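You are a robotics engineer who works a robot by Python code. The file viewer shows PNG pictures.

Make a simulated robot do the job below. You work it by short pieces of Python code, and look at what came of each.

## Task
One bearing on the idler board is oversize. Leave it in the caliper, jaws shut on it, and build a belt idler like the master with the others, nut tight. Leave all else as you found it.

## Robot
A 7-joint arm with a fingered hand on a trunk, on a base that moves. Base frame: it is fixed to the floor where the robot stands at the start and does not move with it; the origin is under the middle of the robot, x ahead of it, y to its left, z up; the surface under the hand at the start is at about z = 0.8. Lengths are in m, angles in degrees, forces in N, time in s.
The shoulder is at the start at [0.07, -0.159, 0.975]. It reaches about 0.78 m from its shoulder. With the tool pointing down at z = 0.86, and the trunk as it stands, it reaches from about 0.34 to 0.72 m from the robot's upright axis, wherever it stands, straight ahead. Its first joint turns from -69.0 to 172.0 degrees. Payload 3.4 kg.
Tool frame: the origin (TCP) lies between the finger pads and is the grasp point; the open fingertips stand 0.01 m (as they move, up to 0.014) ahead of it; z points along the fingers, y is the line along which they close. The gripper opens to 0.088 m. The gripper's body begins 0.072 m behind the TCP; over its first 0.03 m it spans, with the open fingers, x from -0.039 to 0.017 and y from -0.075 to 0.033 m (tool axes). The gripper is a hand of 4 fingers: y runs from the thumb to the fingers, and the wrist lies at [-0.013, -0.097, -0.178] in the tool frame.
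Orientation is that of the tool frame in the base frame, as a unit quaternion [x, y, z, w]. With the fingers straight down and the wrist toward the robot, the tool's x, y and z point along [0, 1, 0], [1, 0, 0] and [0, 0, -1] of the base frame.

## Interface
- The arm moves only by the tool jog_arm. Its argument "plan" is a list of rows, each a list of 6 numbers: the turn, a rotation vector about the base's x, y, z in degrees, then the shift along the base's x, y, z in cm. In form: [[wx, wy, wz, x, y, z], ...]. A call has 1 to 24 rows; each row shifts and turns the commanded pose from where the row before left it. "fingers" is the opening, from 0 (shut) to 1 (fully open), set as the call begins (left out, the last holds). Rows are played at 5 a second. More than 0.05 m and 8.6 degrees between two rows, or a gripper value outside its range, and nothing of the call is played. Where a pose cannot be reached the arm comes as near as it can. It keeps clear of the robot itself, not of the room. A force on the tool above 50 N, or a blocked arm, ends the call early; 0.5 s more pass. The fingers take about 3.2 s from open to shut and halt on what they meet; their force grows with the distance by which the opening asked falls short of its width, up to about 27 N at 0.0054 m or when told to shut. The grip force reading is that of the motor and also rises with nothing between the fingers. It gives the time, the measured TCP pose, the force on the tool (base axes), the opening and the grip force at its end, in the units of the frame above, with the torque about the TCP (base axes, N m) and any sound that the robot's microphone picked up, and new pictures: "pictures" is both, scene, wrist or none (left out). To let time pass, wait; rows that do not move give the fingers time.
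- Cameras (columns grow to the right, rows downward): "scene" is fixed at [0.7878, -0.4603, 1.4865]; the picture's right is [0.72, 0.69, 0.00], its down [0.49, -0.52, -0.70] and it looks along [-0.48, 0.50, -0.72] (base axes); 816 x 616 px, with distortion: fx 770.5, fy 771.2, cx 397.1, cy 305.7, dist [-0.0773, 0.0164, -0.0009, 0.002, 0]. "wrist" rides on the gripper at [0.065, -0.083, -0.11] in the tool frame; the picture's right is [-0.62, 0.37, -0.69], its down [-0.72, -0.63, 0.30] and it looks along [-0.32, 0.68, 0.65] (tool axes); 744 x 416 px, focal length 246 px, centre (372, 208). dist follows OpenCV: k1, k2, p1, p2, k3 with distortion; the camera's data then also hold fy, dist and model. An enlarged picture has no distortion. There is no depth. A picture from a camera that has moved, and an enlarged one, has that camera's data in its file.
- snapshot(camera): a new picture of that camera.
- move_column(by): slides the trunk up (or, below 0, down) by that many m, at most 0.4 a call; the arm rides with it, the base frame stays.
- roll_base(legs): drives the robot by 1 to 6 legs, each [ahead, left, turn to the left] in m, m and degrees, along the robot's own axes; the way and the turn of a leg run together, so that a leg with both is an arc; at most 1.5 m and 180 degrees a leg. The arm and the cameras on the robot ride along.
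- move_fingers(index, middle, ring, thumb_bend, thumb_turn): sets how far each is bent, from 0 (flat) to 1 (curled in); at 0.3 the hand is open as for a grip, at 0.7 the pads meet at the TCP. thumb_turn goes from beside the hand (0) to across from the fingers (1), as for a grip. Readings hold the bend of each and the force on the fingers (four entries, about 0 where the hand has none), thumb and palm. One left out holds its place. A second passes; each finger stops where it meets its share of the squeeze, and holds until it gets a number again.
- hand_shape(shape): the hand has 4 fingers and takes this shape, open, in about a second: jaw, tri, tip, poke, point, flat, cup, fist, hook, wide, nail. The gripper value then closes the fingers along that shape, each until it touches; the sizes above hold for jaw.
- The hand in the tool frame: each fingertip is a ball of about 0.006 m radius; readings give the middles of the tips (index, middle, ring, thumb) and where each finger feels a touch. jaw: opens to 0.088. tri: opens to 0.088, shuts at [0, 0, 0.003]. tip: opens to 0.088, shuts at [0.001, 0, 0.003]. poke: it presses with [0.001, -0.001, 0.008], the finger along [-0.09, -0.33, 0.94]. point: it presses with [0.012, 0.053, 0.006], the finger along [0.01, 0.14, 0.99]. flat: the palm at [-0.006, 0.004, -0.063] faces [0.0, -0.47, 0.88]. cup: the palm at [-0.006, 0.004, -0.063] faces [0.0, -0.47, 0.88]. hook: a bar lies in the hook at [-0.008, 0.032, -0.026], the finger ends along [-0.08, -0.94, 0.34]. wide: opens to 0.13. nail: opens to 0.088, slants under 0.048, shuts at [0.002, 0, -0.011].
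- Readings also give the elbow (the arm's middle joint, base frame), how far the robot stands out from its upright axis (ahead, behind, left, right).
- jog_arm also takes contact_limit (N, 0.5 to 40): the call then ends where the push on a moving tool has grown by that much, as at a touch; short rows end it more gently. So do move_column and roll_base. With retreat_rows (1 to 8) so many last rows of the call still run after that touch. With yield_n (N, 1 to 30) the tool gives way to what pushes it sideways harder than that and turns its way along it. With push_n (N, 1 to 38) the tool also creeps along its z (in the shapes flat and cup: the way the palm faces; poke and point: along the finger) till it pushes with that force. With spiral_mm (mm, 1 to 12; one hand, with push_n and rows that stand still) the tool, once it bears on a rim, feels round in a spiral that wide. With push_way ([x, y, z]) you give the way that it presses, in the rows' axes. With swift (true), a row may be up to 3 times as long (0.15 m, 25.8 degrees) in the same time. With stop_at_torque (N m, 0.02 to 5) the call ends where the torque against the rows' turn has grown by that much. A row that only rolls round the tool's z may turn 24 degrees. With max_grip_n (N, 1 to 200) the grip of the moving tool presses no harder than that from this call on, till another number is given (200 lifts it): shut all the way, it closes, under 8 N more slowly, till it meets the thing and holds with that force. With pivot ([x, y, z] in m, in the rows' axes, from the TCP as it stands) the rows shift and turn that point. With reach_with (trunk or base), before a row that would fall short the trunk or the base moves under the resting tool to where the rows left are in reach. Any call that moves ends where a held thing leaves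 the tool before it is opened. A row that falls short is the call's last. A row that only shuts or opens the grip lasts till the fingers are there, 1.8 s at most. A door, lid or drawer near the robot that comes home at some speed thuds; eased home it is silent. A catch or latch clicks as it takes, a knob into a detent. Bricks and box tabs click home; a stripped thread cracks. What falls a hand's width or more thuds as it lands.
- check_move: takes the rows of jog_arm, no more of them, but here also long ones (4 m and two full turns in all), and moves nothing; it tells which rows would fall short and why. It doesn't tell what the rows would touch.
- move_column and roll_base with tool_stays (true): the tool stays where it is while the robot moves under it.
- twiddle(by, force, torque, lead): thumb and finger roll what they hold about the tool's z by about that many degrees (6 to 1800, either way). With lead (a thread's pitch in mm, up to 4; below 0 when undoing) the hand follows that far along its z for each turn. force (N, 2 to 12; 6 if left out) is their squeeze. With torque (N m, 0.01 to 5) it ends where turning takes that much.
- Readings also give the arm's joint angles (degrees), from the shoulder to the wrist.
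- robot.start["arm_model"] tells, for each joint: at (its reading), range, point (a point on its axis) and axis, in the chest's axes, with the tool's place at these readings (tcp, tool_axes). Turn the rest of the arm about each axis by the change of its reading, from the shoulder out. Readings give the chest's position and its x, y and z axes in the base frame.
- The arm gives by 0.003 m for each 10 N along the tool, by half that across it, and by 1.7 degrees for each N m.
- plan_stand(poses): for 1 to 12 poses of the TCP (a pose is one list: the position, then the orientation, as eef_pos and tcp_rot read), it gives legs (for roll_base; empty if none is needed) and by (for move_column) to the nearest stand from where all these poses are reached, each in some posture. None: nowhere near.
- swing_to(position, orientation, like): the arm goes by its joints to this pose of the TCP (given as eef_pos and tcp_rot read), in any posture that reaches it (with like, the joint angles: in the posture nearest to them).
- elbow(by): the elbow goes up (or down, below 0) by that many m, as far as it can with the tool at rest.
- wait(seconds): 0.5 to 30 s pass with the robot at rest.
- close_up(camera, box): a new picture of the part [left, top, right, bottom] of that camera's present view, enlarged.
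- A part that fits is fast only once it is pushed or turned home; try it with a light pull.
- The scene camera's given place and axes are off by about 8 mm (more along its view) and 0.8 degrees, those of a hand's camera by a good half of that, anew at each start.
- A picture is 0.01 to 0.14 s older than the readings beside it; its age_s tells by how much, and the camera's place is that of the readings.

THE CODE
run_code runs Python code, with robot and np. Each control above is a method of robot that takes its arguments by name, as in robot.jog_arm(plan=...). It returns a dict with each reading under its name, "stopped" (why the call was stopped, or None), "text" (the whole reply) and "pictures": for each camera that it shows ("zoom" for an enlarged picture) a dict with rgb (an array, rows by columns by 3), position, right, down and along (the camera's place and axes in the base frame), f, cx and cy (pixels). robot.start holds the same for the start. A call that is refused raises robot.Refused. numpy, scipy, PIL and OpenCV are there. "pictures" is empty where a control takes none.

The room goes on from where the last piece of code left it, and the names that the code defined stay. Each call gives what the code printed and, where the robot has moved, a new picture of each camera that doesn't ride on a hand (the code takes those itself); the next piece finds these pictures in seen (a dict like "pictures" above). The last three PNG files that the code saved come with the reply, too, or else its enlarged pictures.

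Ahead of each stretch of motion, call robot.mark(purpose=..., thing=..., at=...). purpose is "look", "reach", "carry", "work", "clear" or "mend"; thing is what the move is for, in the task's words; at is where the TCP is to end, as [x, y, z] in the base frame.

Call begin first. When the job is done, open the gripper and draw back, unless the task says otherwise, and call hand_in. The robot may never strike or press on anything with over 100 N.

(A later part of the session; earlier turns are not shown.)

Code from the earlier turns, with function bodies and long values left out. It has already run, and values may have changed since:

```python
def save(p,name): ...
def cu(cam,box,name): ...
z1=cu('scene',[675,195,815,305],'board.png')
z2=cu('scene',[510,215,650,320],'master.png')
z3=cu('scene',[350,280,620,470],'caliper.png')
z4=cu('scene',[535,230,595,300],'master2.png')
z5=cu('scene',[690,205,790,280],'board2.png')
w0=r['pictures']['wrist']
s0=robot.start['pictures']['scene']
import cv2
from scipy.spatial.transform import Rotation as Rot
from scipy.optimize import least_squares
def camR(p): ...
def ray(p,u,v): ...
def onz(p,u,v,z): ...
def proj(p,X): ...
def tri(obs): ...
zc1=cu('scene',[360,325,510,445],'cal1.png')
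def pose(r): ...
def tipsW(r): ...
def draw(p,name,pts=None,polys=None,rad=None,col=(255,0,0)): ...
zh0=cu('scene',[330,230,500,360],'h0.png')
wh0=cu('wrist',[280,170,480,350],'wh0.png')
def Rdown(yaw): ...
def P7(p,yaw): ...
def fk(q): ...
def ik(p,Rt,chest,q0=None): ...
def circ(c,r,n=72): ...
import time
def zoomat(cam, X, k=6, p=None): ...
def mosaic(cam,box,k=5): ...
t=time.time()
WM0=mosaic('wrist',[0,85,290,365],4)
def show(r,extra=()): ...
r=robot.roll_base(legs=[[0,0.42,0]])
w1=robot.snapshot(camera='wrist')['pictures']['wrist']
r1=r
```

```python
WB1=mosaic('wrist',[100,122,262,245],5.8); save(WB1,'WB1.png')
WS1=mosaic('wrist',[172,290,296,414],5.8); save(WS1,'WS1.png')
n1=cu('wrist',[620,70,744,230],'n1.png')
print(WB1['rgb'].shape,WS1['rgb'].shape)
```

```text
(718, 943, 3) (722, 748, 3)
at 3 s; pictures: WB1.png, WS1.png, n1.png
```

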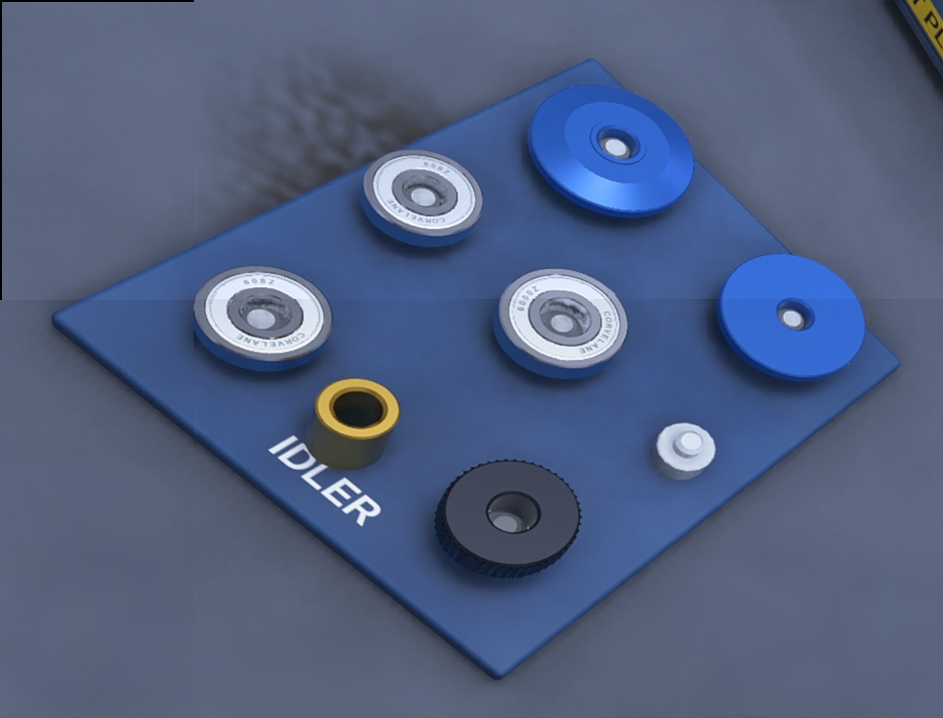

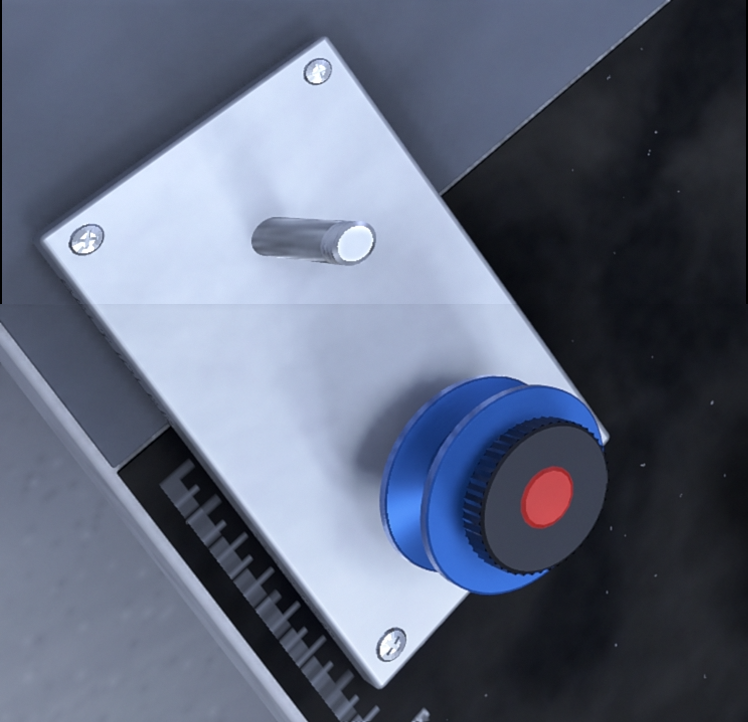

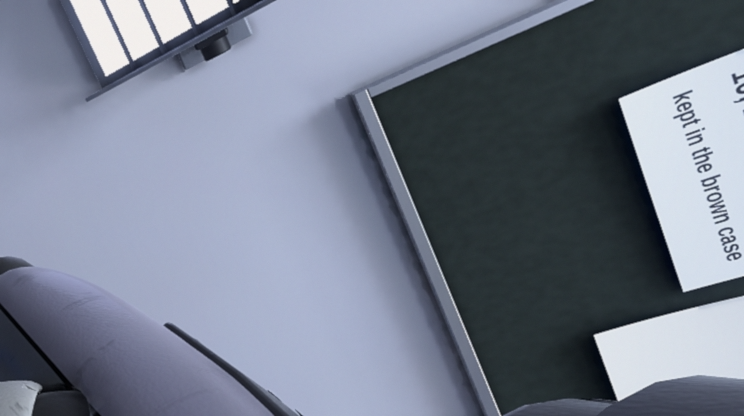

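```python
OBS=[]  # (name, view id, picture, u, v)
def add(vid,p,d):
    for k,(u,v) in d.items(): OBS.append((k,vid,p,u,v))
add('S',zc1,{'cs1':(46,292),'cs2':(282,604),'red':(502,247),'zero':(565,215),'blue':(507,145),'tipin1':(90,301),'tipin2':(289,207),'lcd1':(399,213),'lcd2':(573,129),'lcd3':(613,175),'lcd4':(438,263)})
add('S',z3,{'cs3':(758,205)})
add('S',s0,{'tt':(450.5,524.5),'wh1':(517,502),'wh2':(492.5,516),'cyan':(680,433),'tare':(738.5,544.5)})
add('S',z2,{'ps1':(114,399),'ps2':(659,343),'ps3':(503,213),'cs4':(228,454)})
add('S',z4,{'stud':(754,44),'mred':(409,170)})
add('S',z5,{'big':(487,325),'b1':(330,125),'b2':(591,217),'sp':(240,154),'nut':(164,265),'post':(368,461)})
add('S',z1,{'fB':(555.5,429),'fA':(664,302)})
add(0,WM0,{'cs1':(562,1048),'cs2':(919,802),'cs3':(386,57),'red':(619,648.5),'zero':(581.5,597),'blue':(469,642),'tipin1':(604,1000),'tipin2':(476,842),'lcd1':(564,735),'lcd2':(446,586),'lcd3':(526,554),'lcd4':(633,699),'tt':(1073,688),'wh1':(1005,522),'wh2':(1046,586),'cyan':(780,58),'tare':(1093,122)})
add(1,WB1,{'big':(563,317.5),'b1':(263,313),'b2':(423,193),'sp':(357,408),'nut':(512,512),'post':(688,441),'fB':(793,314),'fA':(615,143)})
add(1,WS1,{'ps1':(391,644),'ps2':(317.5,71),'ps3':(86,239),'stud':(355,242.5),'mred':(548,497)})
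SAMEZ=[['cs1','cs2','cs3','cs4'],['ps1','ps2','ps3'],['lcd1','lcd2','lcd3','lcd4'],['b1','b2']]
KNOWN={}
CAL={'S':np.zeros(6),'W':np.zeros(6)}
def corr(p,vid=None,cal=None):
    cal=cal or CAL
    q=dict(p);R=camR(p)
    isS=np.allclose(p['position'],s0['position'])
    x=cal['S'] if isS else cal['W']
    pos=np.array(p['position'])+R@x[:3];R=R@Rot.from_rotvec(x[3:]).as_matrix()
    if not isS and vid in cal and vid is not None:
        y=cal[vid];pos=pos+y[:3];R=Rot.from_rotvec(y[3:]).as_matrix()@R
    q.update(position=pos,right=R[:,0],down=R[:,1],along=R[:,2]);return q
def BA(verbose=True):
    global CAL,PT
    names=sorted({o[0] for o in OBS});vids=sorted({o[1] for o in OBS if o[1]!='S'})
    X0=[]
    for n in names:
        ob=[(o[2],o[3],o[4]) for o in OBS if o[0]==n]
        X0.append(KNOWN[n][0] if n in KNOWN else tri(ob)[0] if len(ob)>1 else onz(*ob[0],0.87))
    def unpack(x):
        cal={'S':x[:6],'W':x[6:12]}
        for i,v in enumerate(vids): cal[v]=x[12+6*i:18+6*i]
        return cal,dict(zip(names,x[12+6*len(vids):].reshape(-1,3)))
    def f(x):
        cal,P=unpack(x);res=[];cache={}
        for n,vid,p,u,v in OBS:
            if id(p) not in cache: cache[id(p)]=corr(p,vid,cal)
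            res+=list((proj(cache[id(p)],P[n])[0]-[u,v])/1.0)
        res+=list(x[:3]/0.008)+list(x[3:6]/0.012)+list(x[6:9]/0.004)+list(x[9:12]/0.007)
        for v in vids:
            res+=list(cal[v]/(np.array([.002,.002,.0005,.001,.001,.003]) if v==0 else np.array([.0004]*3+[.001]*3)))
        for g in SAMEZ:
            z=np.array([P[n][2] for n in g if n in P]);res+=list((z-z.mean())/0.0001)
        for n,(X,s) in KNOWN.items():
            if n in P: res+=list((P[n]-X)/s)
        return np.array(res)
    s=least_squares(f,np.r_[np.zeros(12+6*len(vids)),np.ravel(X0)],x_scale=0.001,loss='soft_l1',f_scale=2)
    CAL,PT=unpack(s.x)
    sd=np.sqrt(np.diag(np.linalg.inv(s.jac.T@s.jac)));cs,ps=unpack(sd)
    if verbose:
        for k in CAL: print(k,(CAL[k][:3]*1000).round(1),np.degrees(CAL[k][3:]).round(2),'sd',(cs[k][:3]*1000).round(1),np.degrees(cs[k][3:]).round(2))
        for n in names: print(n,PT[n],(ps[n]*1000).round(1),[round(float(np.hypot(*s.fun[2*i:2*i+2])),1) for i,o in enumerate(OBS) if o[0]==n])
BA()
T=tipsW(r1)
zh1=cu('scene',[630,10,780,120],'h1.png'); draw(corr(zh1),'h1.png',T,rad=0.006)
draw(corr(zh0),'h0.png',tipsW(robot.start),rad=0.006)
draw(corr(wh0),'wh0.png',tipsW(robot.start),rad=0.006)
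```

```text
S [-2.1  7.6  0.4] [-0.33  0.01  0.45] sd [4.7 4.7 5.7] [0.22 0.24 0.19]
W [-0.  -1.  -1.5] [ 0.07 -0.24 -0.28] sd [3.7 3.7 3.8] [0.21 0.25 0.21]
0 [-0.6  0.4  0.1] [-0.01  0.01 -0.09] sd [1.7 1.9 0.5] [0.06 0.06 0.12]
1 [ 0. -0. -0.] [ 0.01 -0.    0.02] sd [0.4 0.4 0.4] [0.06 0.06 0.06]
b1 [0.5657 0.4262 0.8159] [4.2 4.2 4.6] [0.3, 0.2]
b2 [0.6091 0.4333 0.8159] [4.2 4.2 4.6] [0.6, 0.7]
big [0.609  0.3942 0.8169] [4.1 4.1 4.6] [0.0, 0.0]
blue [ 0.4822 -0.0599  0.8863] [4.1 3.9 5.3] [0.4, 0.5]
cs1 [ 0.4319 -0.1398  0.8696] [4.2 4.  5.4] [1.0, 1.1]
cs2 [ 0.5154 -0.1618  0.8696] [4.1 4.  5.4] [0.3, 0.5]
cs3 [0.5768 0.0703 0.8696] [4.  4.2 5.4] [0.6, 0.4]
cs4 [0.4935 0.0919 0.8696] [4.1 4.1 5.4] [0.0]
cyan [0.6904 0.0544 0.8299] [4.2 4.4 5.8] [0.0, 0.0]
fA [0.6524 0.4231 0.817 ] [4.2 4.2 4.6] [0.5, 0.7]
fB [0.6528 0.3651 0.8163] [4.2 4.1 4.6] [0.4, 0.5]
lcd1 [ 0.4781 -0.0878  0.8859] [4.1 3.9 5.3] [1.6, 1.2]
lcd2 [ 0.4885 -0.0473  0.8858] [4.1 3.9 5.3] [1.5, 1.6]
lcd3 [ 0.5025 -0.0511  0.8859] [4.  3.9 5.3] [0.8, 1.0]
lcd4 [ 0.4916 -0.0914  0.8859] [4.1 3.9 5.3] [0.7, 0.7]
mred [0.4651 0.1633 0.871 ] [3.9 3.9 4.3] [0.1, 0.1]
nut [0.565  0.364  0.8231] [4.1 4.  4.5] [0.2, 0.3]
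post [0.6089 0.3551 0.8126] [4.1 4.  4.6] [0.5, 0.8]
ps1 [0.4348 0.1467 0.8063] [4.  4.  4.5] [0.6, 0.4]
ps2 [0.5117 0.2422 0.8063] [4.  3.9 4.5] [0.2, 0.2]
ps3 [0.4632 0.255  0.8063] [4.  3.9 4.5] [0.4, 0.2]
red [ 0.4983 -0.0802  0.8862] [4.  3.9 5.3] [0.2, 0.2]
sp [0.5607 0.3989 0.8232] [4.1 4.1 4.6] [0.2, 0.3]
stud [0.4815 0.2251 0.8641] [4.  3.9 4.3] [0.0, 0.1]
tare [ 0.7928 -0.0157  0.8247] [4.6 4.4 5.8] [0.4, 0.2]
tipin1 [ 0.4426 -0.1382  0.8746] [4.2 4.  5.4] [0.3, 0.4]
tipin2 [ 0.4542 -0.0935  0.8735] [4.2 3.9 5.4] [0.5, 0.5]
tt [ 0.5855 -0.1822  0.8302] [4.2 4.1 5.7] [0.2, 0.1]
wh1 [ 0.6159 -0.1215  0.8298] [4.2 4.1 5.7] [0.1, 0.0]
wh2 [ 0.6081 -0.1489  0.8297] [4.2 4.1 5.7] [0.2, 0.1]
zero [ 0.5022 -0.0659  0.8864] [4.  3.9 5.3] [0.2, 0.3]
at 3 s; pictures: h1.png, h0.png, wh0.png
```

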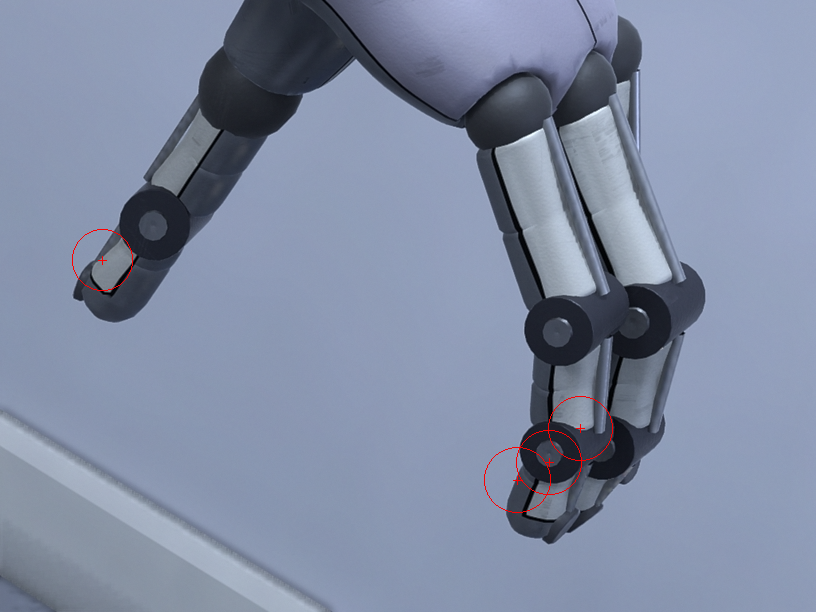

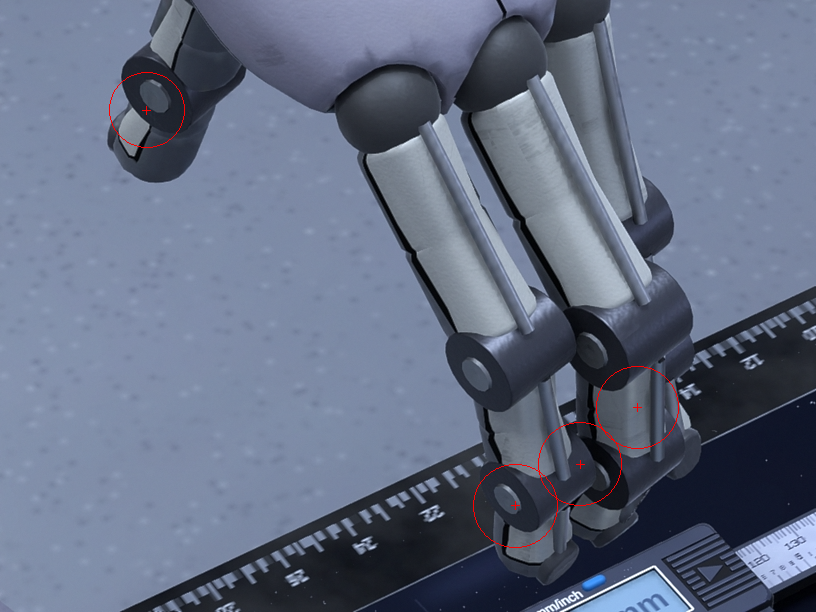

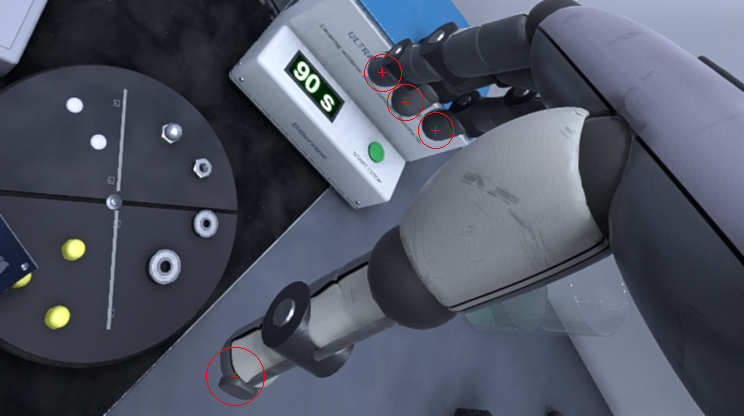

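```python
def up(p,c,half,k):
    # digital crop+upscale keeping camera data
    x0,y0=int(c[0]-half[0]),int(c[1]-half[1])
    M=np.array([[k,0,-k*x0],[0,k,-k*y0]],float)
    q=dict(p);q['rgb']=cv2.warpAffine(np.asarray(p['rgb']).astype(np.uint8),M,(int(2*half[0]*k),int(2*half[1]*k)),flags=cv2.INTER_CUBIC)
    q.update(f=p['f']*k,cx=(p['cx']-x0)*k,cy=(p['cy']-y0)*k);return q
def gam(p,g=0.6):
    q=dict(p);q['rgb']=(255*(np.asarray(p['rgb'])/255.)**g).astype(np.uint8);return q
wf=zoomat('wrist',T[1],6,w1); wt=zoomat('wrist',T[3],6,w1)
draw(gam(wf),'a.png',T,rad=0.006);draw(gam(wt),'b.png',T,rad=0.006)
print(proj(wf,T),proj(wt,T))
```

```text
[[315.4082 135.011 ]
 [375.428  211.0804]
 [454.5442 283.2931]
 [-60.4387 930.431 ]] [[ 753.4082 -584.989 ]
 [ 813.428  -508.9196]
 [ 892.5442 -436.7069]
 [ 377.5613  210.431 ]]
at 3 s; pictures: a.png, b.png
```

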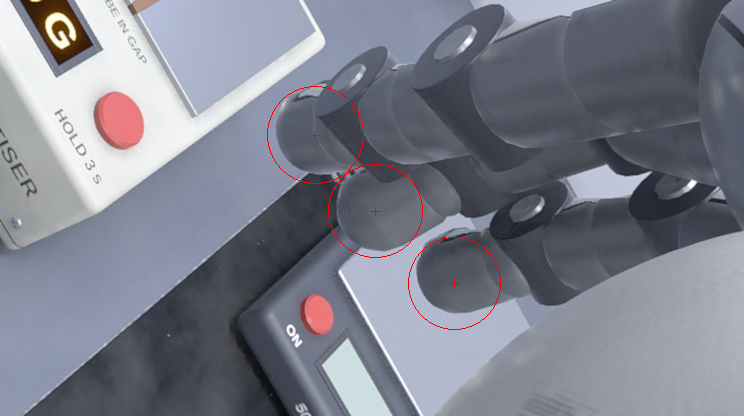

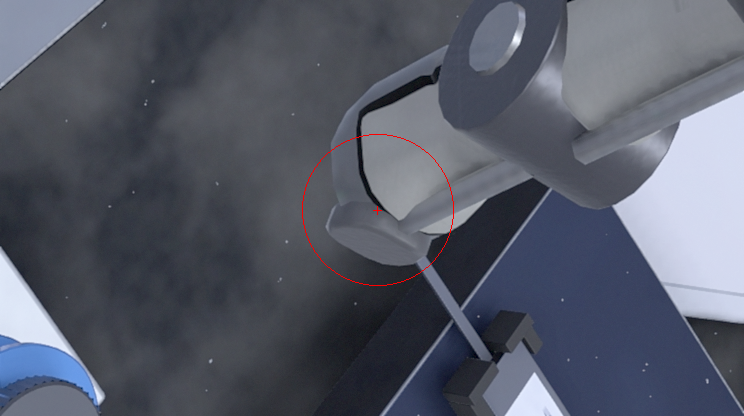

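```python
T0=tipsW(robot.start);T1=tipsW(r1)
add(1,wf,{'i1':(323,125),'m1':(382,206),'r1':(461,270)}); add(1,wt,{'t1':(406,165)})
add('S',zh1,{'t1':(111,293),'r1':(537,507)}); add('S',zh0,{'t0':(152,146),'r0':(533,538)})
for i,k in enumerate('imrt'):
    KNOWN[k+'0']=(T0[i],0.0015);KNOWN[k+'1']=(T1[i],0.001)
BA()
robot.mark(purpose='reach',thing='oversize bearing',at=[float(x) for x in PT['big']])
r=robot.hand_shape(shape='tri'); show(r,['bend'])
```

```text
S [-2.8  3.6  1.5] [-0.19 -0.12  0.5 ] sd [2.1 2.2 3.1] [0.2  0.17 0.14]
W [-0.4  0.9 -7.1] [ 0.05 -0.32 -0.22] sd [0.9 0.9 1.1] [0.18 0.22 0.17]
0 [-0.5  1.3  0.1] [-0.01  0.01 -0.08] sd [1.4 1.4 0.5] [0.06 0.06 0.12]
1 [-0.  -0.  -0.1] [ 0.01 -0.01  0.01] sd [0.4 0.4 0.4] [0.06 0.06 0.06]
b1 [0.5599 0.4271 0.8197] [1.2 1.3 1.5] [0.2, 0.1]
b2 [0.6032 0.4341 0.8197] [1.3 1.3 1.5] [0.4, 0.6]
big [0.6032 0.3952 0.8206] [1.2 1.2 1.4] [0.0, 0.0]
blue [ 0.4767 -0.0579  0.8895] [1.3 1.3 2.3] [0.5, 0.5]
cs1 [ 0.4264 -0.1377  0.8726] [1.6 1.3 2.3] [1.3, 1.3]
cs2 [ 0.5099 -0.1597  0.8726] [1.3 1.2 2.3] [0.5, 0.7]
cs3 [0.5713 0.0723 0.8726] [1.1 1.7 2.3] [0.8, 0.6]
cs4 [0.4878 0.0941 0.8726] [1.3 1.6 2.3] [0.0]
cyan [0.6848 0.0565 0.8329] [1.4 1.9 2.9] [0.2, 0.1]
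fA [0.6465 0.424  0.8207] [1.3 1.3 1.4] [0.5, 0.6]
fB [0.6469 0.3662 0.8199] [1.2 1.2 1.3] [0.2, 0.3]
i1 [0.5704 0.2564 1.0896] [0.8 0.6 0.7] [0.1]
lcd1 [ 0.4726 -0.0857  0.889 ] [1.3 1.2 2.3] [1.6, 1.3]
lcd2 [ 0.4831 -0.0453  0.8889] [1.3 1.3 2.3] [1.5, 1.6]
lcd3 [ 0.497  -0.0491  0.889 ] [1.2 1.3 2.3] [0.7, 0.9]
lcd4 [ 0.4862 -0.0893  0.889 ] [1.3 1.2 2.3] [0.7, 0.6]
m1 [0.5706 0.242  1.0884] [0.8 0.6 0.7] [0.0]
mred [0.4595 0.165  0.8745] [0.9 1.  1. ] [0.4, 0.5]
nut [0.5592 0.3651 0.8269] [1.1 1.1 1.3] [0.1, 0.1]
post [0.603  0.3563 0.8163] [1.2 1.1 1.3] [0.4, 0.6]
ps1 [0.4291 0.1484 0.81  ] [1.1 1.2 1.2] [0.7, 0.5]
ps2 [0.5059 0.2437 0.8101] [1.1 1.  1.2] [0.2, 0.2]
ps3 [0.4575 0.2565 0.8101] [1.1 1.  1.2] [0.9, 0.5]
r0 [ 0.571  -0.1961  1.0922] [1.1 1.2 1.3] [0.1]
r1 [0.5713 0.2281 1.0915] [0.6 0.6 0.6] [0.1, 0.1]
red [ 0.4929 -0.0782  0.8892] [1.2 1.2 2.3] [0.1, 0.1]
sp [0.5549 0.3999 0.827 ] [1.2 1.2 1.4] [0.2, 0.3]
stud [0.4759 0.2266 0.8678] [0.9 0.9 1. ] [0.3, 0.4]
t0 [ 0.4711 -0.174   1.0908] [1.1 1.2 1.2] [0.1]
t1 [0.471  0.2497 1.0892] [0.7 0.6 0.6] [0.0, 0.3]
tare [ 0.7871 -0.0137  0.8275] [1.9 1.8 2.8] [0.2, 0.1]
tipin1 [ 0.4371 -0.1361  0.8777] [1.5 1.2 2.4] [0.4, 0.5]
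tipin2 [ 0.4487 -0.0914  0.8767] [1.4 1.2 2.4] [0.4, 0.4]
tt [ 0.5799 -0.18    0.8329] [1.5 1.3 2.7] [0.2, 0.1]
wh1 [ 0.6104 -0.1194  0.8326] [1.4 1.3 2.7] [0.1, 0.0]
wh2 [ 0.6026 -0.1467  0.8325] [1.4 1.3 2.7] [0.2, 0.1]
zero [ 0.4968 -0.0638  0.8895] [1.2 1.3 2.3] [0.1, 0.1]
stopped None; clock 3.6; eef_pos [0.52, 0.2527, 1.0924]; tcp_rot [0.704, 0.711, 0.0, 0.0]; wrist_force [-0.7, 0.0, -0.5]; moment [-0.06, 0.03, 0.01]; finger_gap 0.0864; grasp_force 0.1; finger forces [0.0, 0.1, 0.0, 0.1, 0.1, 0.0]; fingertips [[0.0073, 0.0485, 0.0031], [-0.0064, 0.0498, 0.0027], [-0.0213, -0.0056, -0.0443], [0.0002, -0.0496, 0.0013]]; bend [0.31, 0.3, 0.93, 0.3, 0.97];
at 4 s; pictures: scene
```

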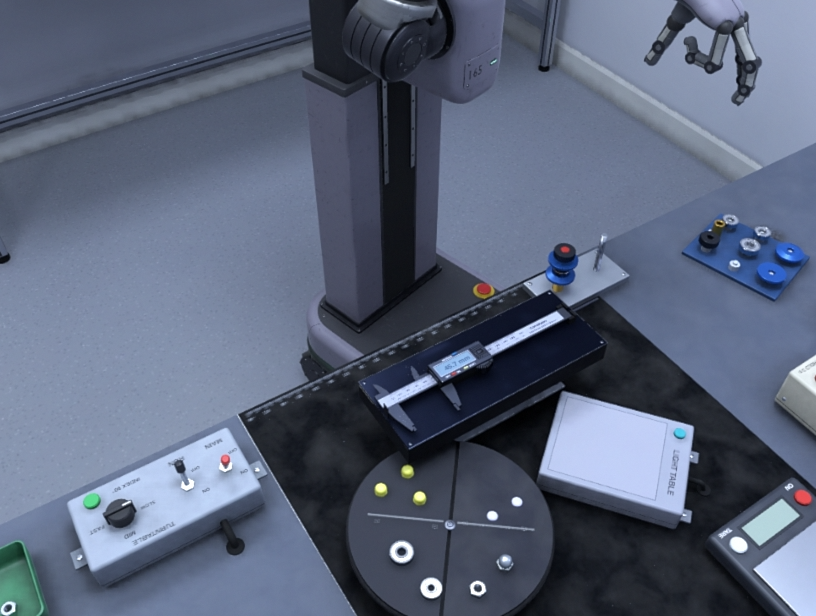

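```python
CMD={'p':np.array([0.5204,0.2518,1.0919]),'R':Rdown(0.55)}
LOG=[]
def rows_for(way,Rt=None,step=0.04,ease=True,nmin=1):
    P=np.vstack([CMD['p']]+[np.array(w,float) for w in way])
    # round the corners (Chaikin)
    for _ in range(2):
        if len(P)>2:
            Q=[P[0]]
            for i in range(1,len(P)-1):
                a,b=P[i-1]-P[i],P[i+1]-P[i];la,lb=np.linalg.norm(a),np.linalg.norm(b)
                Q+=[P[i]+a/la*min(la*.3,.03),P[i]+b/lb*min(lb*.3,.03)]
            P=np.array(Q+[P[-1]])
    s=np.r_[0,np.cumsum(np.linalg.norm(np.diff(P,axis=0),axis=1))]
    rv=np.degrees(((Rt or CMD['R'])*CMD['R'].inv()).as_rotvec()) if Rt is not None else np.zeros(3)
    n=max(nmin,int(np.ceil(s[-1]/step)))
    while True:
        w=np.ones(n)
        if ease and n>=4: w[0]=w[-1]=0.35; w[1]=w[-2]=0.75
        t=np.r_[0,np.cumsum(w)]/w.sum()
        if np.diff(t).max()*s[-1]<=step*1.1 and np.diff(t).max()*np.linalg.norm(rv)<=8: break
        n+=1
    X=np.c_[[np.interp(t*s[-1],s,P[:,k]) for k in range(3)]].T
    return np.c_[np.outer(np.diff(t),rv),np.diff(X,axis=0)*100]
def go(way,Rt=None,step=0.04,hold=0,nmin=1,ease=True,check=False,quiet=False,**kw):
    rows=rows_for(way,Rt,step,ease,nmin).round(4).tolist()+[[0]*6]*hold
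    if check:
        print(robot.check_move(plan=rows)['text']);return
    r=robot.jog_arm(plan=rows,**kw)
    if r['stopped']:
        CMD['p']=np.array(r['eef_pos'])
        if Rt is not None: CMD['R']=pose(r)[1]
    else:
        CMD['p']=np.array(way[-1],float)
        if Rt is not None: CMD['R']=Rt
    LOG.append((CMD['p'].copy(),r))
    if not quiet:
        show(r); print('  read-cmd mm',((np.array(r['eef_pos'])-CMD['p'])*1000).round(1),'deg',np.degrees((pose(r)[1]*CMD['R'].inv()).as_rotvec()).round(2))
    return r
def rows_fix():
    pass
import types
_old=rows_for
def rows_for(way,Rt=None,step=0.04,ease=True,nmin=1):
    P=np.vstack([CMD['p']]+[np.array(w,float) for w in way])
    for _ in range(2):
        if len(P)>2:
            Q=[P[0]]
            for i in range(1,len(P)-1):
                a,b=P[i-1]-P[i],P[i+1]-P[i];la,lb=np.linalg.norm(a),np.linalg.norm(b)
                Q+=[P[i]+a/la*min(la*.3,.03),P[i]+b/lb*min(lb*.3,.03)]
            P=np.array(Q+[P[-1]])
    s=np.r_[0,np.cumsum(np.linalg.norm(np.diff(P,axis=0),axis=1))]
    rv=np.degrees((Rt*CMD['R'].inv()).as_rotvec()) if Rt is not None else np.zeros(3)
    n=max(nmin,int(np.ceil(s[-1]/step)))
    while True:
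        w=np.ones(n)
        if ease and n>=4: w[0]=w[-1]=0.35; w[1]=w[-2]=0.75
        t=np.r_[0,np.cumsum(w)]/w.sum()
        if np.diff(t).max()*s[-1]<=step*1.1 and np.diff(t).max()*np.linalg.norm(rv)<=8: break
        n+=1
    X=np.array([np.interp(t*s[-1],s,P[:,k]) for k in range(3)]).T
    return np.c_[np.outer(np.diff(t),rv),np.diff(X,axis=0)*100]
zh2=cu('scene',[630,10,780,120],'h1.png')
g=lambda p:cv2.cvtColor(np.asarray(p['rgb']).astype(np.uint8),cv2.COLOR_RGB2GRAY).astype(np.float32)
print('thumb shift px',cv2.phaseCorrelate(g(zh1)[100:340,50:260],g(zh2)[100:340,50:260],cv2.createHanningWindow((210,240),cv2.CV_32F)))
way=[[0.600,0.390,0.93],[0.6032,0.3952,0.862]]
print(rows_for(way,Rdown(0)))
go(way,Rdown(0),check=True)
```

```text
thumb shift px ((1.431459124191079, -4.36012238982326), 0.8940400228088284)
[[ 0.      0.     -0.0267  0.4967  0.8623 -1.0102]
 [ 0.      0.     -0.0573  1.0643  1.8478 -2.1647]
 [ 0.      0.     -0.0764  1.4191  2.4638 -2.8863]
 [ 0.      0.     -0.0764  1.4191  2.4638 -2.8863]
 [ 0.      0.     -0.0764  1.4191  2.4638 -2.8863]
 [ 0.      0.     -0.0764  1.2905  2.2376 -3.1207]
 [ 0.      0.     -0.0764  0.8515  1.4673 -3.6403]
 [ 0.      0.     -0.0573  0.2534  0.4257 -2.9829]
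 [ 0.      0.     -0.0267  0.0665  0.108  -1.4123]]
every row is in reach
fingertips at the last pose, as now bent (base frame): [[0.652, 0.403, 0.861], [0.653, 0.389, 0.86], [0.597, 0.375, 0.907], [0.553, 0.396, 0.862]]
at 4 s; pictures: scene, h1.png
```

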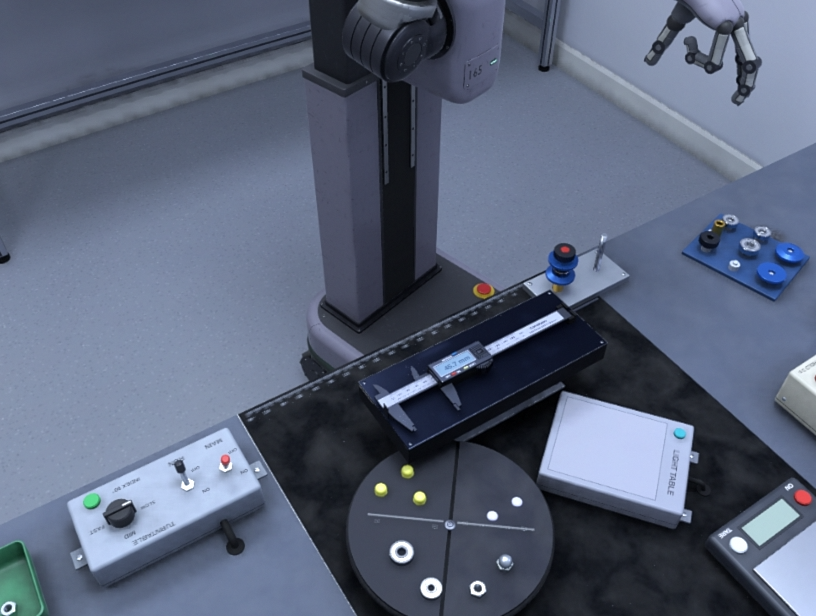

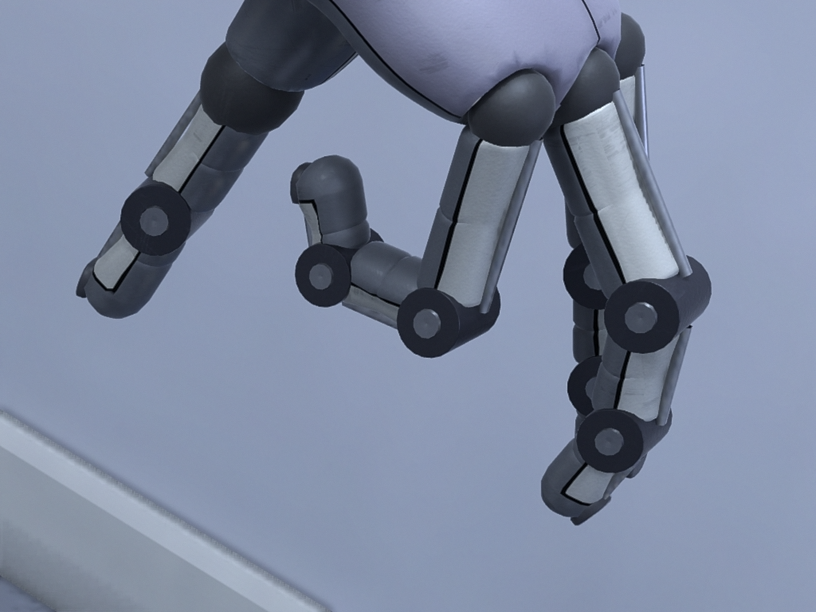

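```python
CMD['p']=np.array([0.5203,0.2523,1.0921])
r=go(way,Rdown(0),fingers=0.41); r2=r
w2=robot.snapshot(camera='wrist')['pictures']['wrist']; save(w2,'w2.png')
print(r['joint angles'],r['chest position'])
```

```text
stopped None; clock 6.5; eef_pos [0.6024, 0.3959, 0.86]; tcp_rot [0.708, 0.707, 0.002, -0.001]; wrist_force [-0.1, -1.0, -0.2]; moment [-0.02, 0.0, 0.0]; finger_gap 0.0354; grasp_force 0.0; finger forces [0.1, 0.1, 0.0, 0.1, 0.0, 0.1]; fingertips [[0.0075, 0.0243, 0.0029], [-0.0073, 0.0238, 0.0031], [-0.0213, -0.0063, -0.0455], [0.0002, -0.0251, 0.003]]; 
  read-cmd mm [-0.8  0.7 -2. ] deg [ 0.24 -0.08 -0.08]
[144.4, -16.0, 4.9, 86.5, -0.2, -20.1, 17.4] [-0.0015, 0.4212, 0.9753]
at 7 s; pictures: scene, w2.png
```

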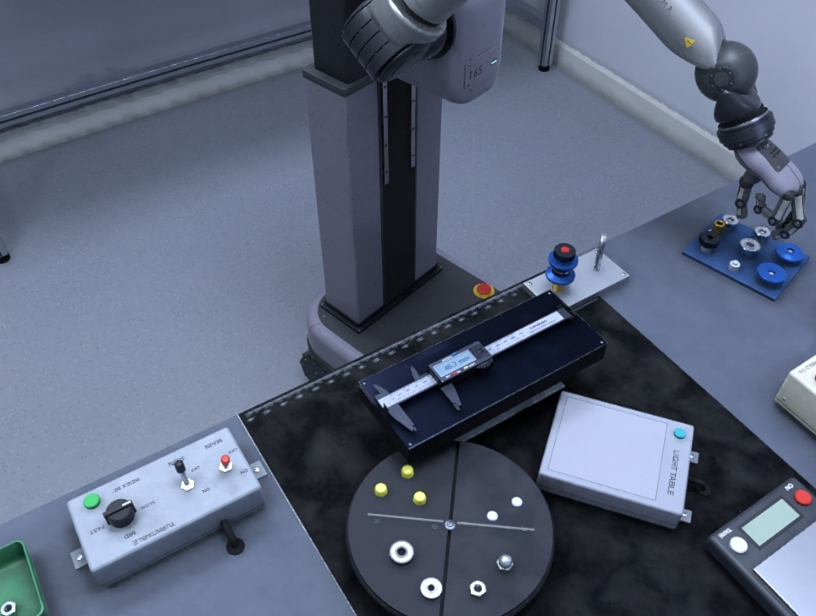

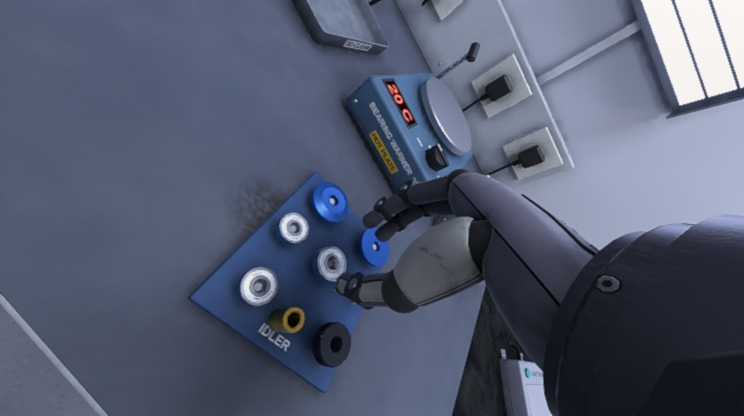

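```python
WB2=mosaic('wrist',[230,175,410,372],5.8)
SB2=zoomat('scene',[0.603,0.395,0.842],6)
T2=tipsW(r2)
nm=['big','b1','b2','sp','nut','fA','fB']
RAD=dict(big=.013,b1=.011,b2=.011,sp=.0065,nut=.013,fA=.017,fB=.017)
draw(corr(gam(WB2,.8)),'a.png',T2[[0,1,3]],[circ(PT[k],RAD[k]) for k in nm],rad=.006)
draw(corr(gam(SB2,.8)),'b.png',T2[[0,1,2,3]],[circ(PT[k],RAD[k]) for k in nm],rad=.006)
for k in nm: print(k,proj(corr(WB2),PT[k]))
print(proj(corr(WB2),T2),proj(corr(SB2),T2))
```

```text
big [[576.8678 497.3373]]
b1 [[147.4905 624.8166]]
b2 [[353.5761 288.9367]]
sp [[347.7944 823.5421]]
nut [[598.0869 967.2853]]
fA [[589.3789 132.5769]]
fB [[837.513  402.3233]]
[[ 799.0843  253.0999]
 [ 870.8317  339.8719]
 [1227.346   549.6927]
 [ 651.5621  630.8435]] [[590.9233 236.8634]
 [558.3746 269.2053]
 [470.4589  60.9823]
 [360.9338 154.9895]]
at 7 s; pictures: a.png, b.png
```

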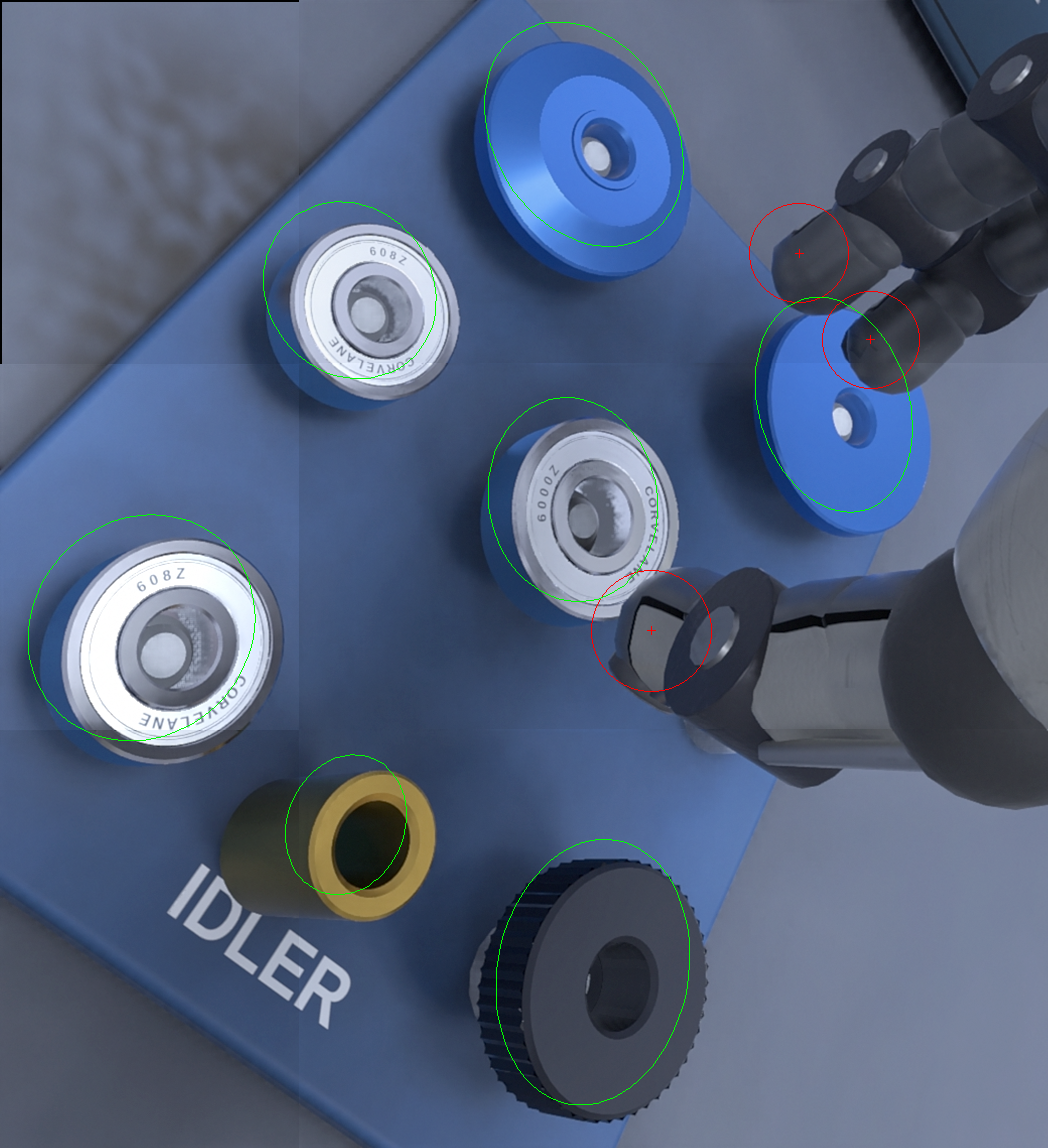

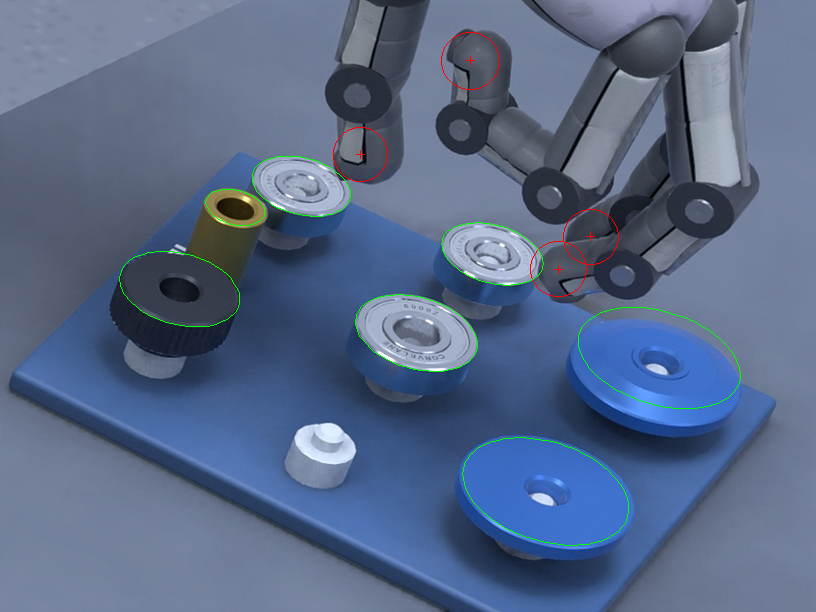

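```python
rs=robot.snapshot(camera='wrist'); print(rs.keys()); print(rs['text'])
for p,r in ((w0,robot.start),(w1,r1),(WB1,r1),(wf,r1),(w2,r2),(WB2,r2),(rs['pictures']['wrist'],r2)):
    P,R=pose(r); print(R.inv().apply(p['position']-P), np.degrees((R.inv()*Rot.from_matrix(camR(p))).as_rotvec()), p['position'])
```

```text
dict_keys(['stopped', 'text', 'taken', 'pictures'])
taken
[ 0.0646 -0.0832 -0.1094] [-45.0526  43.8811 128.3658] [ 0.4383 -0.1089  1.2018]
[ 0.0661 -0.083  -0.1103] [-44.918   43.7906 128.5908] [0.4371 0.3162 1.2017]
[ 0.0661 -0.083  -0.1103] [-44.918   43.7906 128.5908] [0.4371 0.3162 1.2017]
[ 0.0661 -0.083  -0.1103] [-44.918   43.7906 128.5908] [0.4371 0.3162 1.2017]
[ 0.0639 -0.0826 -0.1113] [-44.971   43.7668 128.455 ] [0.5197 0.4594 0.9715]
[ 0.0639 -0.0826 -0.1113] [-44.971   43.7668 128.455 ] [0.5197 0.4594 0.9715]
[ 0.0639 -0.0826 -0.1113] [-44.971   43.7668 128.455 ] [0.5197 0.4594 0.9715]
at 7 s; pictures: none, as the robot has not moved
```

```python
MP=np.array([0.065,-0.083,-0.110]); MR=Rot.from_rotvec(np.radians([-44.98,43.81,128.47]))
def cpose(p):
    R=Rot.from_matrix(camR(p))*MR.inv(); return np.array(p['position'])-R.apply(MP),R
def ctips(p,r):
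    P,R=cpose(p); return P+R.apply(np.array(r['fingertips']))
for p in (w0,w1,w2):
    P,R=cpose(p); print(P,np.degrees((R*Rdown(0).inv()).as_rotvec()))
T0=ctips(w0,robot.start);T1=ctips(w1,r1);T2=ctips(w2,r2)
for i,k in enumerate('imrt'):
    KNOWN[k+'0']=(T0[i],0.0012);KNOWN[k+'1']=(T1[i],0.001);KNOWN[k+'2']=(T2[i],0.0007)
add(2,WB2,{'big':(597,517.5),'b1':(178,648),'b2':(377,310),'sp':(373,845),'nut':(622,987),'fA':(606,149),'fB':(854,418),'i2':(821,263),'m2':(893,343),'t2':(676,630)})
add('S',SB2,{'t2':(369,151),'m2':(569,266),'r2':(482,62)})
BA()
```

```text
[ 0.5214 -0.1738  1.0918] [0.0162 0.0061 0.0586]
[0.5206 0.2521 1.0916] [0.082  0.0348 0.4904]
[0.6027 0.3947 0.8613] [ 0.2281 -0.0471 -0.065 ]
S [-0.6  4.5  1.8] [-0.09 -0.31  0.55] sd [1.5 1.7 2.1] [0.14 0.1  0.12]
W [-2.2  0.3 -7.7] [-0.09  0.   -0.42] sd [0.6 0.7 0.7] [0.16 0.13 0.12]
0 [-1.6  2.6  0.3] [ 0.01  0.   -0.04] sd [1.3 1.3 0.5] [0.06 0.06 0.11]
1 [-0.  -0.4 -0.1] [-0.04  0.01 -0.01] sd [0.3 0.4 0.4] [0.06 0.05 0.05]
2 [ 0.   0.3 -0. ] [ 0.03 -0.01  0.02] sd [0.3 0.4 0.4] [0.06 0.06 0.05]
b1 [0.559  0.4246 0.821 ] [0.4 0.4 0.5] [0.3, 0.5, 0.5]
b2 [0.6021 0.4316 0.8209] [0.4 0.4 0.5] [0.8, 0.9, 0.3]
big [0.602  0.3929 0.8217] [0.4 0.4 0.4] [0.9, 0.4, 0.9]
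blue [ 0.4755 -0.057   0.8883] [1.1 1.2 2. ] [0.4, 0.4]
cs1 [ 0.4251 -0.1369  0.8716] [1.4 1.1 2. ] [1.3, 1.3]
cs2 [ 0.509  -0.159   0.8716] [1.2 1.  2. ] [0.6, 1.0]
cs3 [0.5701 0.073  0.8716] [0.8 1.7 2. ] [0.3, 0.2]
cs4 [0.4865 0.095  0.8716] [1.1 1.6 2. ] [0.0]
cyan [0.6837 0.0569 0.8318] [1.1 1.9 2.5] [0.0, 0.0]
fA [0.6453 0.4218 0.8215] [0.4 0.4 0.5] [0.6, 1.5, 0.4]
fB [0.6457 0.3639 0.8211] [0.4 0.4 0.5] [0.5, 0.9, 0.5]
i1 [0.5697 0.2568 1.0896] [0.8 0.5 0.7] [0.0]
i2 [0.6267 0.402  0.8583] [0.5 0.4 0.6] [0.1]
lcd1 [ 0.4714 -0.0848  0.8878] [1.2 1.2 2. ] [1.6, 1.2]
lcd2 [ 0.4819 -0.0443  0.8878] [1.1 1.3 2. ] [1.4, 1.5]
lcd3 [ 0.4959 -0.0481  0.8878] [1.1 1.3 2. ] [0.8, 1.0]
lcd4 [ 0.4851 -0.0884  0.8878] [1.1 1.2 2. ] [0.7, 0.7]
m1 [0.5699 0.2424 1.0885] [0.8 0.6 0.7] [0.1]
m2 [0.6266 0.3878 0.8586] [0.4 0.4 0.4] [0.3, 0.7]
mred [0.459  0.1641 0.8754] [0.6 0.7 0.5] [0.7, 0.9]
nut [0.5583 0.363  0.8281] [0.4 0.4 0.4] [0.4, 0.8, 0.3]
post [0.602  0.3543 0.8173] [0.4 0.5 0.5] [0.4, 0.7]
ps1 [0.4287 0.1472 0.8113] [0.7 0.8 0.5] [0.5, 0.4]
ps2 [0.5053 0.2422 0.8113] [0.5 0.6 0.5] [0.2, 0.2]
ps3 [0.457  0.255  0.8113] [0.5 0.7 0.5] [1.4, 0.9]
r0 [ 0.5713 -0.1958  1.0922] [0.9 1.  1.1] [0.2]
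r1 [0.571  0.2281 1.0912] [0.4 0.4 0.5] [0.5, 0.6]
r2 [0.5972 0.3733 0.9065] [0.4 0.6 0.5] [0.3]
red [ 0.4917 -0.0772  0.8881] [1.1 1.2 2. ] [0.1, 0.2]
sp [0.554  0.3979 0.828 ] [0.4 0.4 0.5] [0.5, 0.8, 0.3]
stud [0.4753 0.2255 0.8686] [0.5 0.6 0.5] [0.0, 0.1]
t0 [ 0.4713 -0.1737  1.0908] [0.9 0.9 1. ] [0.1]
t1 [0.4704 0.25   1.0889] [0.5 0.5 0.5] [0.2, 0.3]
t2 [0.5777 0.3959 0.8585] [0.4 0.4 0.4] [0.8, 2.0]
tare [ 0.7862 -0.0133  0.8268] [1.4 1.7 2.3] [0.2, 0.1]
tipin1 [ 0.4359 -0.1353  0.8766] [1.3 1.1 2. ] [0.4, 0.5]
tipin2 [ 0.4475 -0.0906  0.8757] [1.3 1.2 2. ] [0.3, 0.3]
tt [ 0.5791 -0.1797  0.8323] [1.3 1.  2.3] [0.0, 0.0]
wh1 [ 0.6095 -0.119   0.8318] [1.2 1.1 2.4] [0.2, 0.1]
wh2 [ 0.6017 -0.1463  0.8318] [1.3 1.1 2.3] [0.3, 0.1]
zero [ 0.4956 -0.0629  0.8883] [1.1 1.2 2. ] [0.2, 0.2]
at 7 s; pictures: none, as the robot has not moved
```

```python
def wsnap(): return robot.snapshot(camera='wrist')['pictures']['wrist']
def look(X,polys=None,r=None,k=6,kw=4,g_=.8):
    w=wsnap();P,R=cpose(w)
    print('cam pose',P,np.degrees((R*Rdown(0).inv()).as_rotvec()).round(2),'cam-cmd',((P-CMD['p'])*1000).round(1))
    a=zoomat('wrist',X,kw,w);b=zoomat('scene',X,k)
    T=ctips(w,r)[[0,1,3]] if r else None
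    draw(corr(gam(a,g_)),'a.png',T,polys,rad=.006);draw(corr(gam(b,g_)),'b.png',T,polys,rad=.006)
    return a,b
CMD['p']=cpose(w2)[0]
tgt=[0.6018,0.3929,0.8225]
robot.mark(purpose='reach',thing='oversize bearing',at=tgt)
r=go([tgt],step=0.012)
a,b=look(PT['big'],[circ(PT['big'],.013)],r)
```

```text
stopped None; clock 8.0; eef_pos [0.6029, 0.3937, 0.8234]; tcp_rot [0.708, 0.707, 0.002, -0.001]; wrist_force [0.0, 0.1, 0.4]; moment [0.03, -0.02, 0.03]; finger_gap 0.0354; grasp_force 0.1; finger forces [0.0, 0.0, 0.0, 0.1, 0.1, 0.1]; fingertips [[0.0075, 0.0243, 0.0029], [-0.0073, 0.0238, 0.0031], [-0.0213, -0.0063, -0.0455], [0.0002, -0.0251, 0.003]]; 
  read-cmd mm [1.1 0.8 0.9] deg [ 0.24 -0.08 -0.08]
cam pose [0.6038 0.3947 0.8242] [0.23 0.06 0.02] cam-cmd [2.  1.8 1.7]
at 8 s; pictures: scene, a.png, b.png
```

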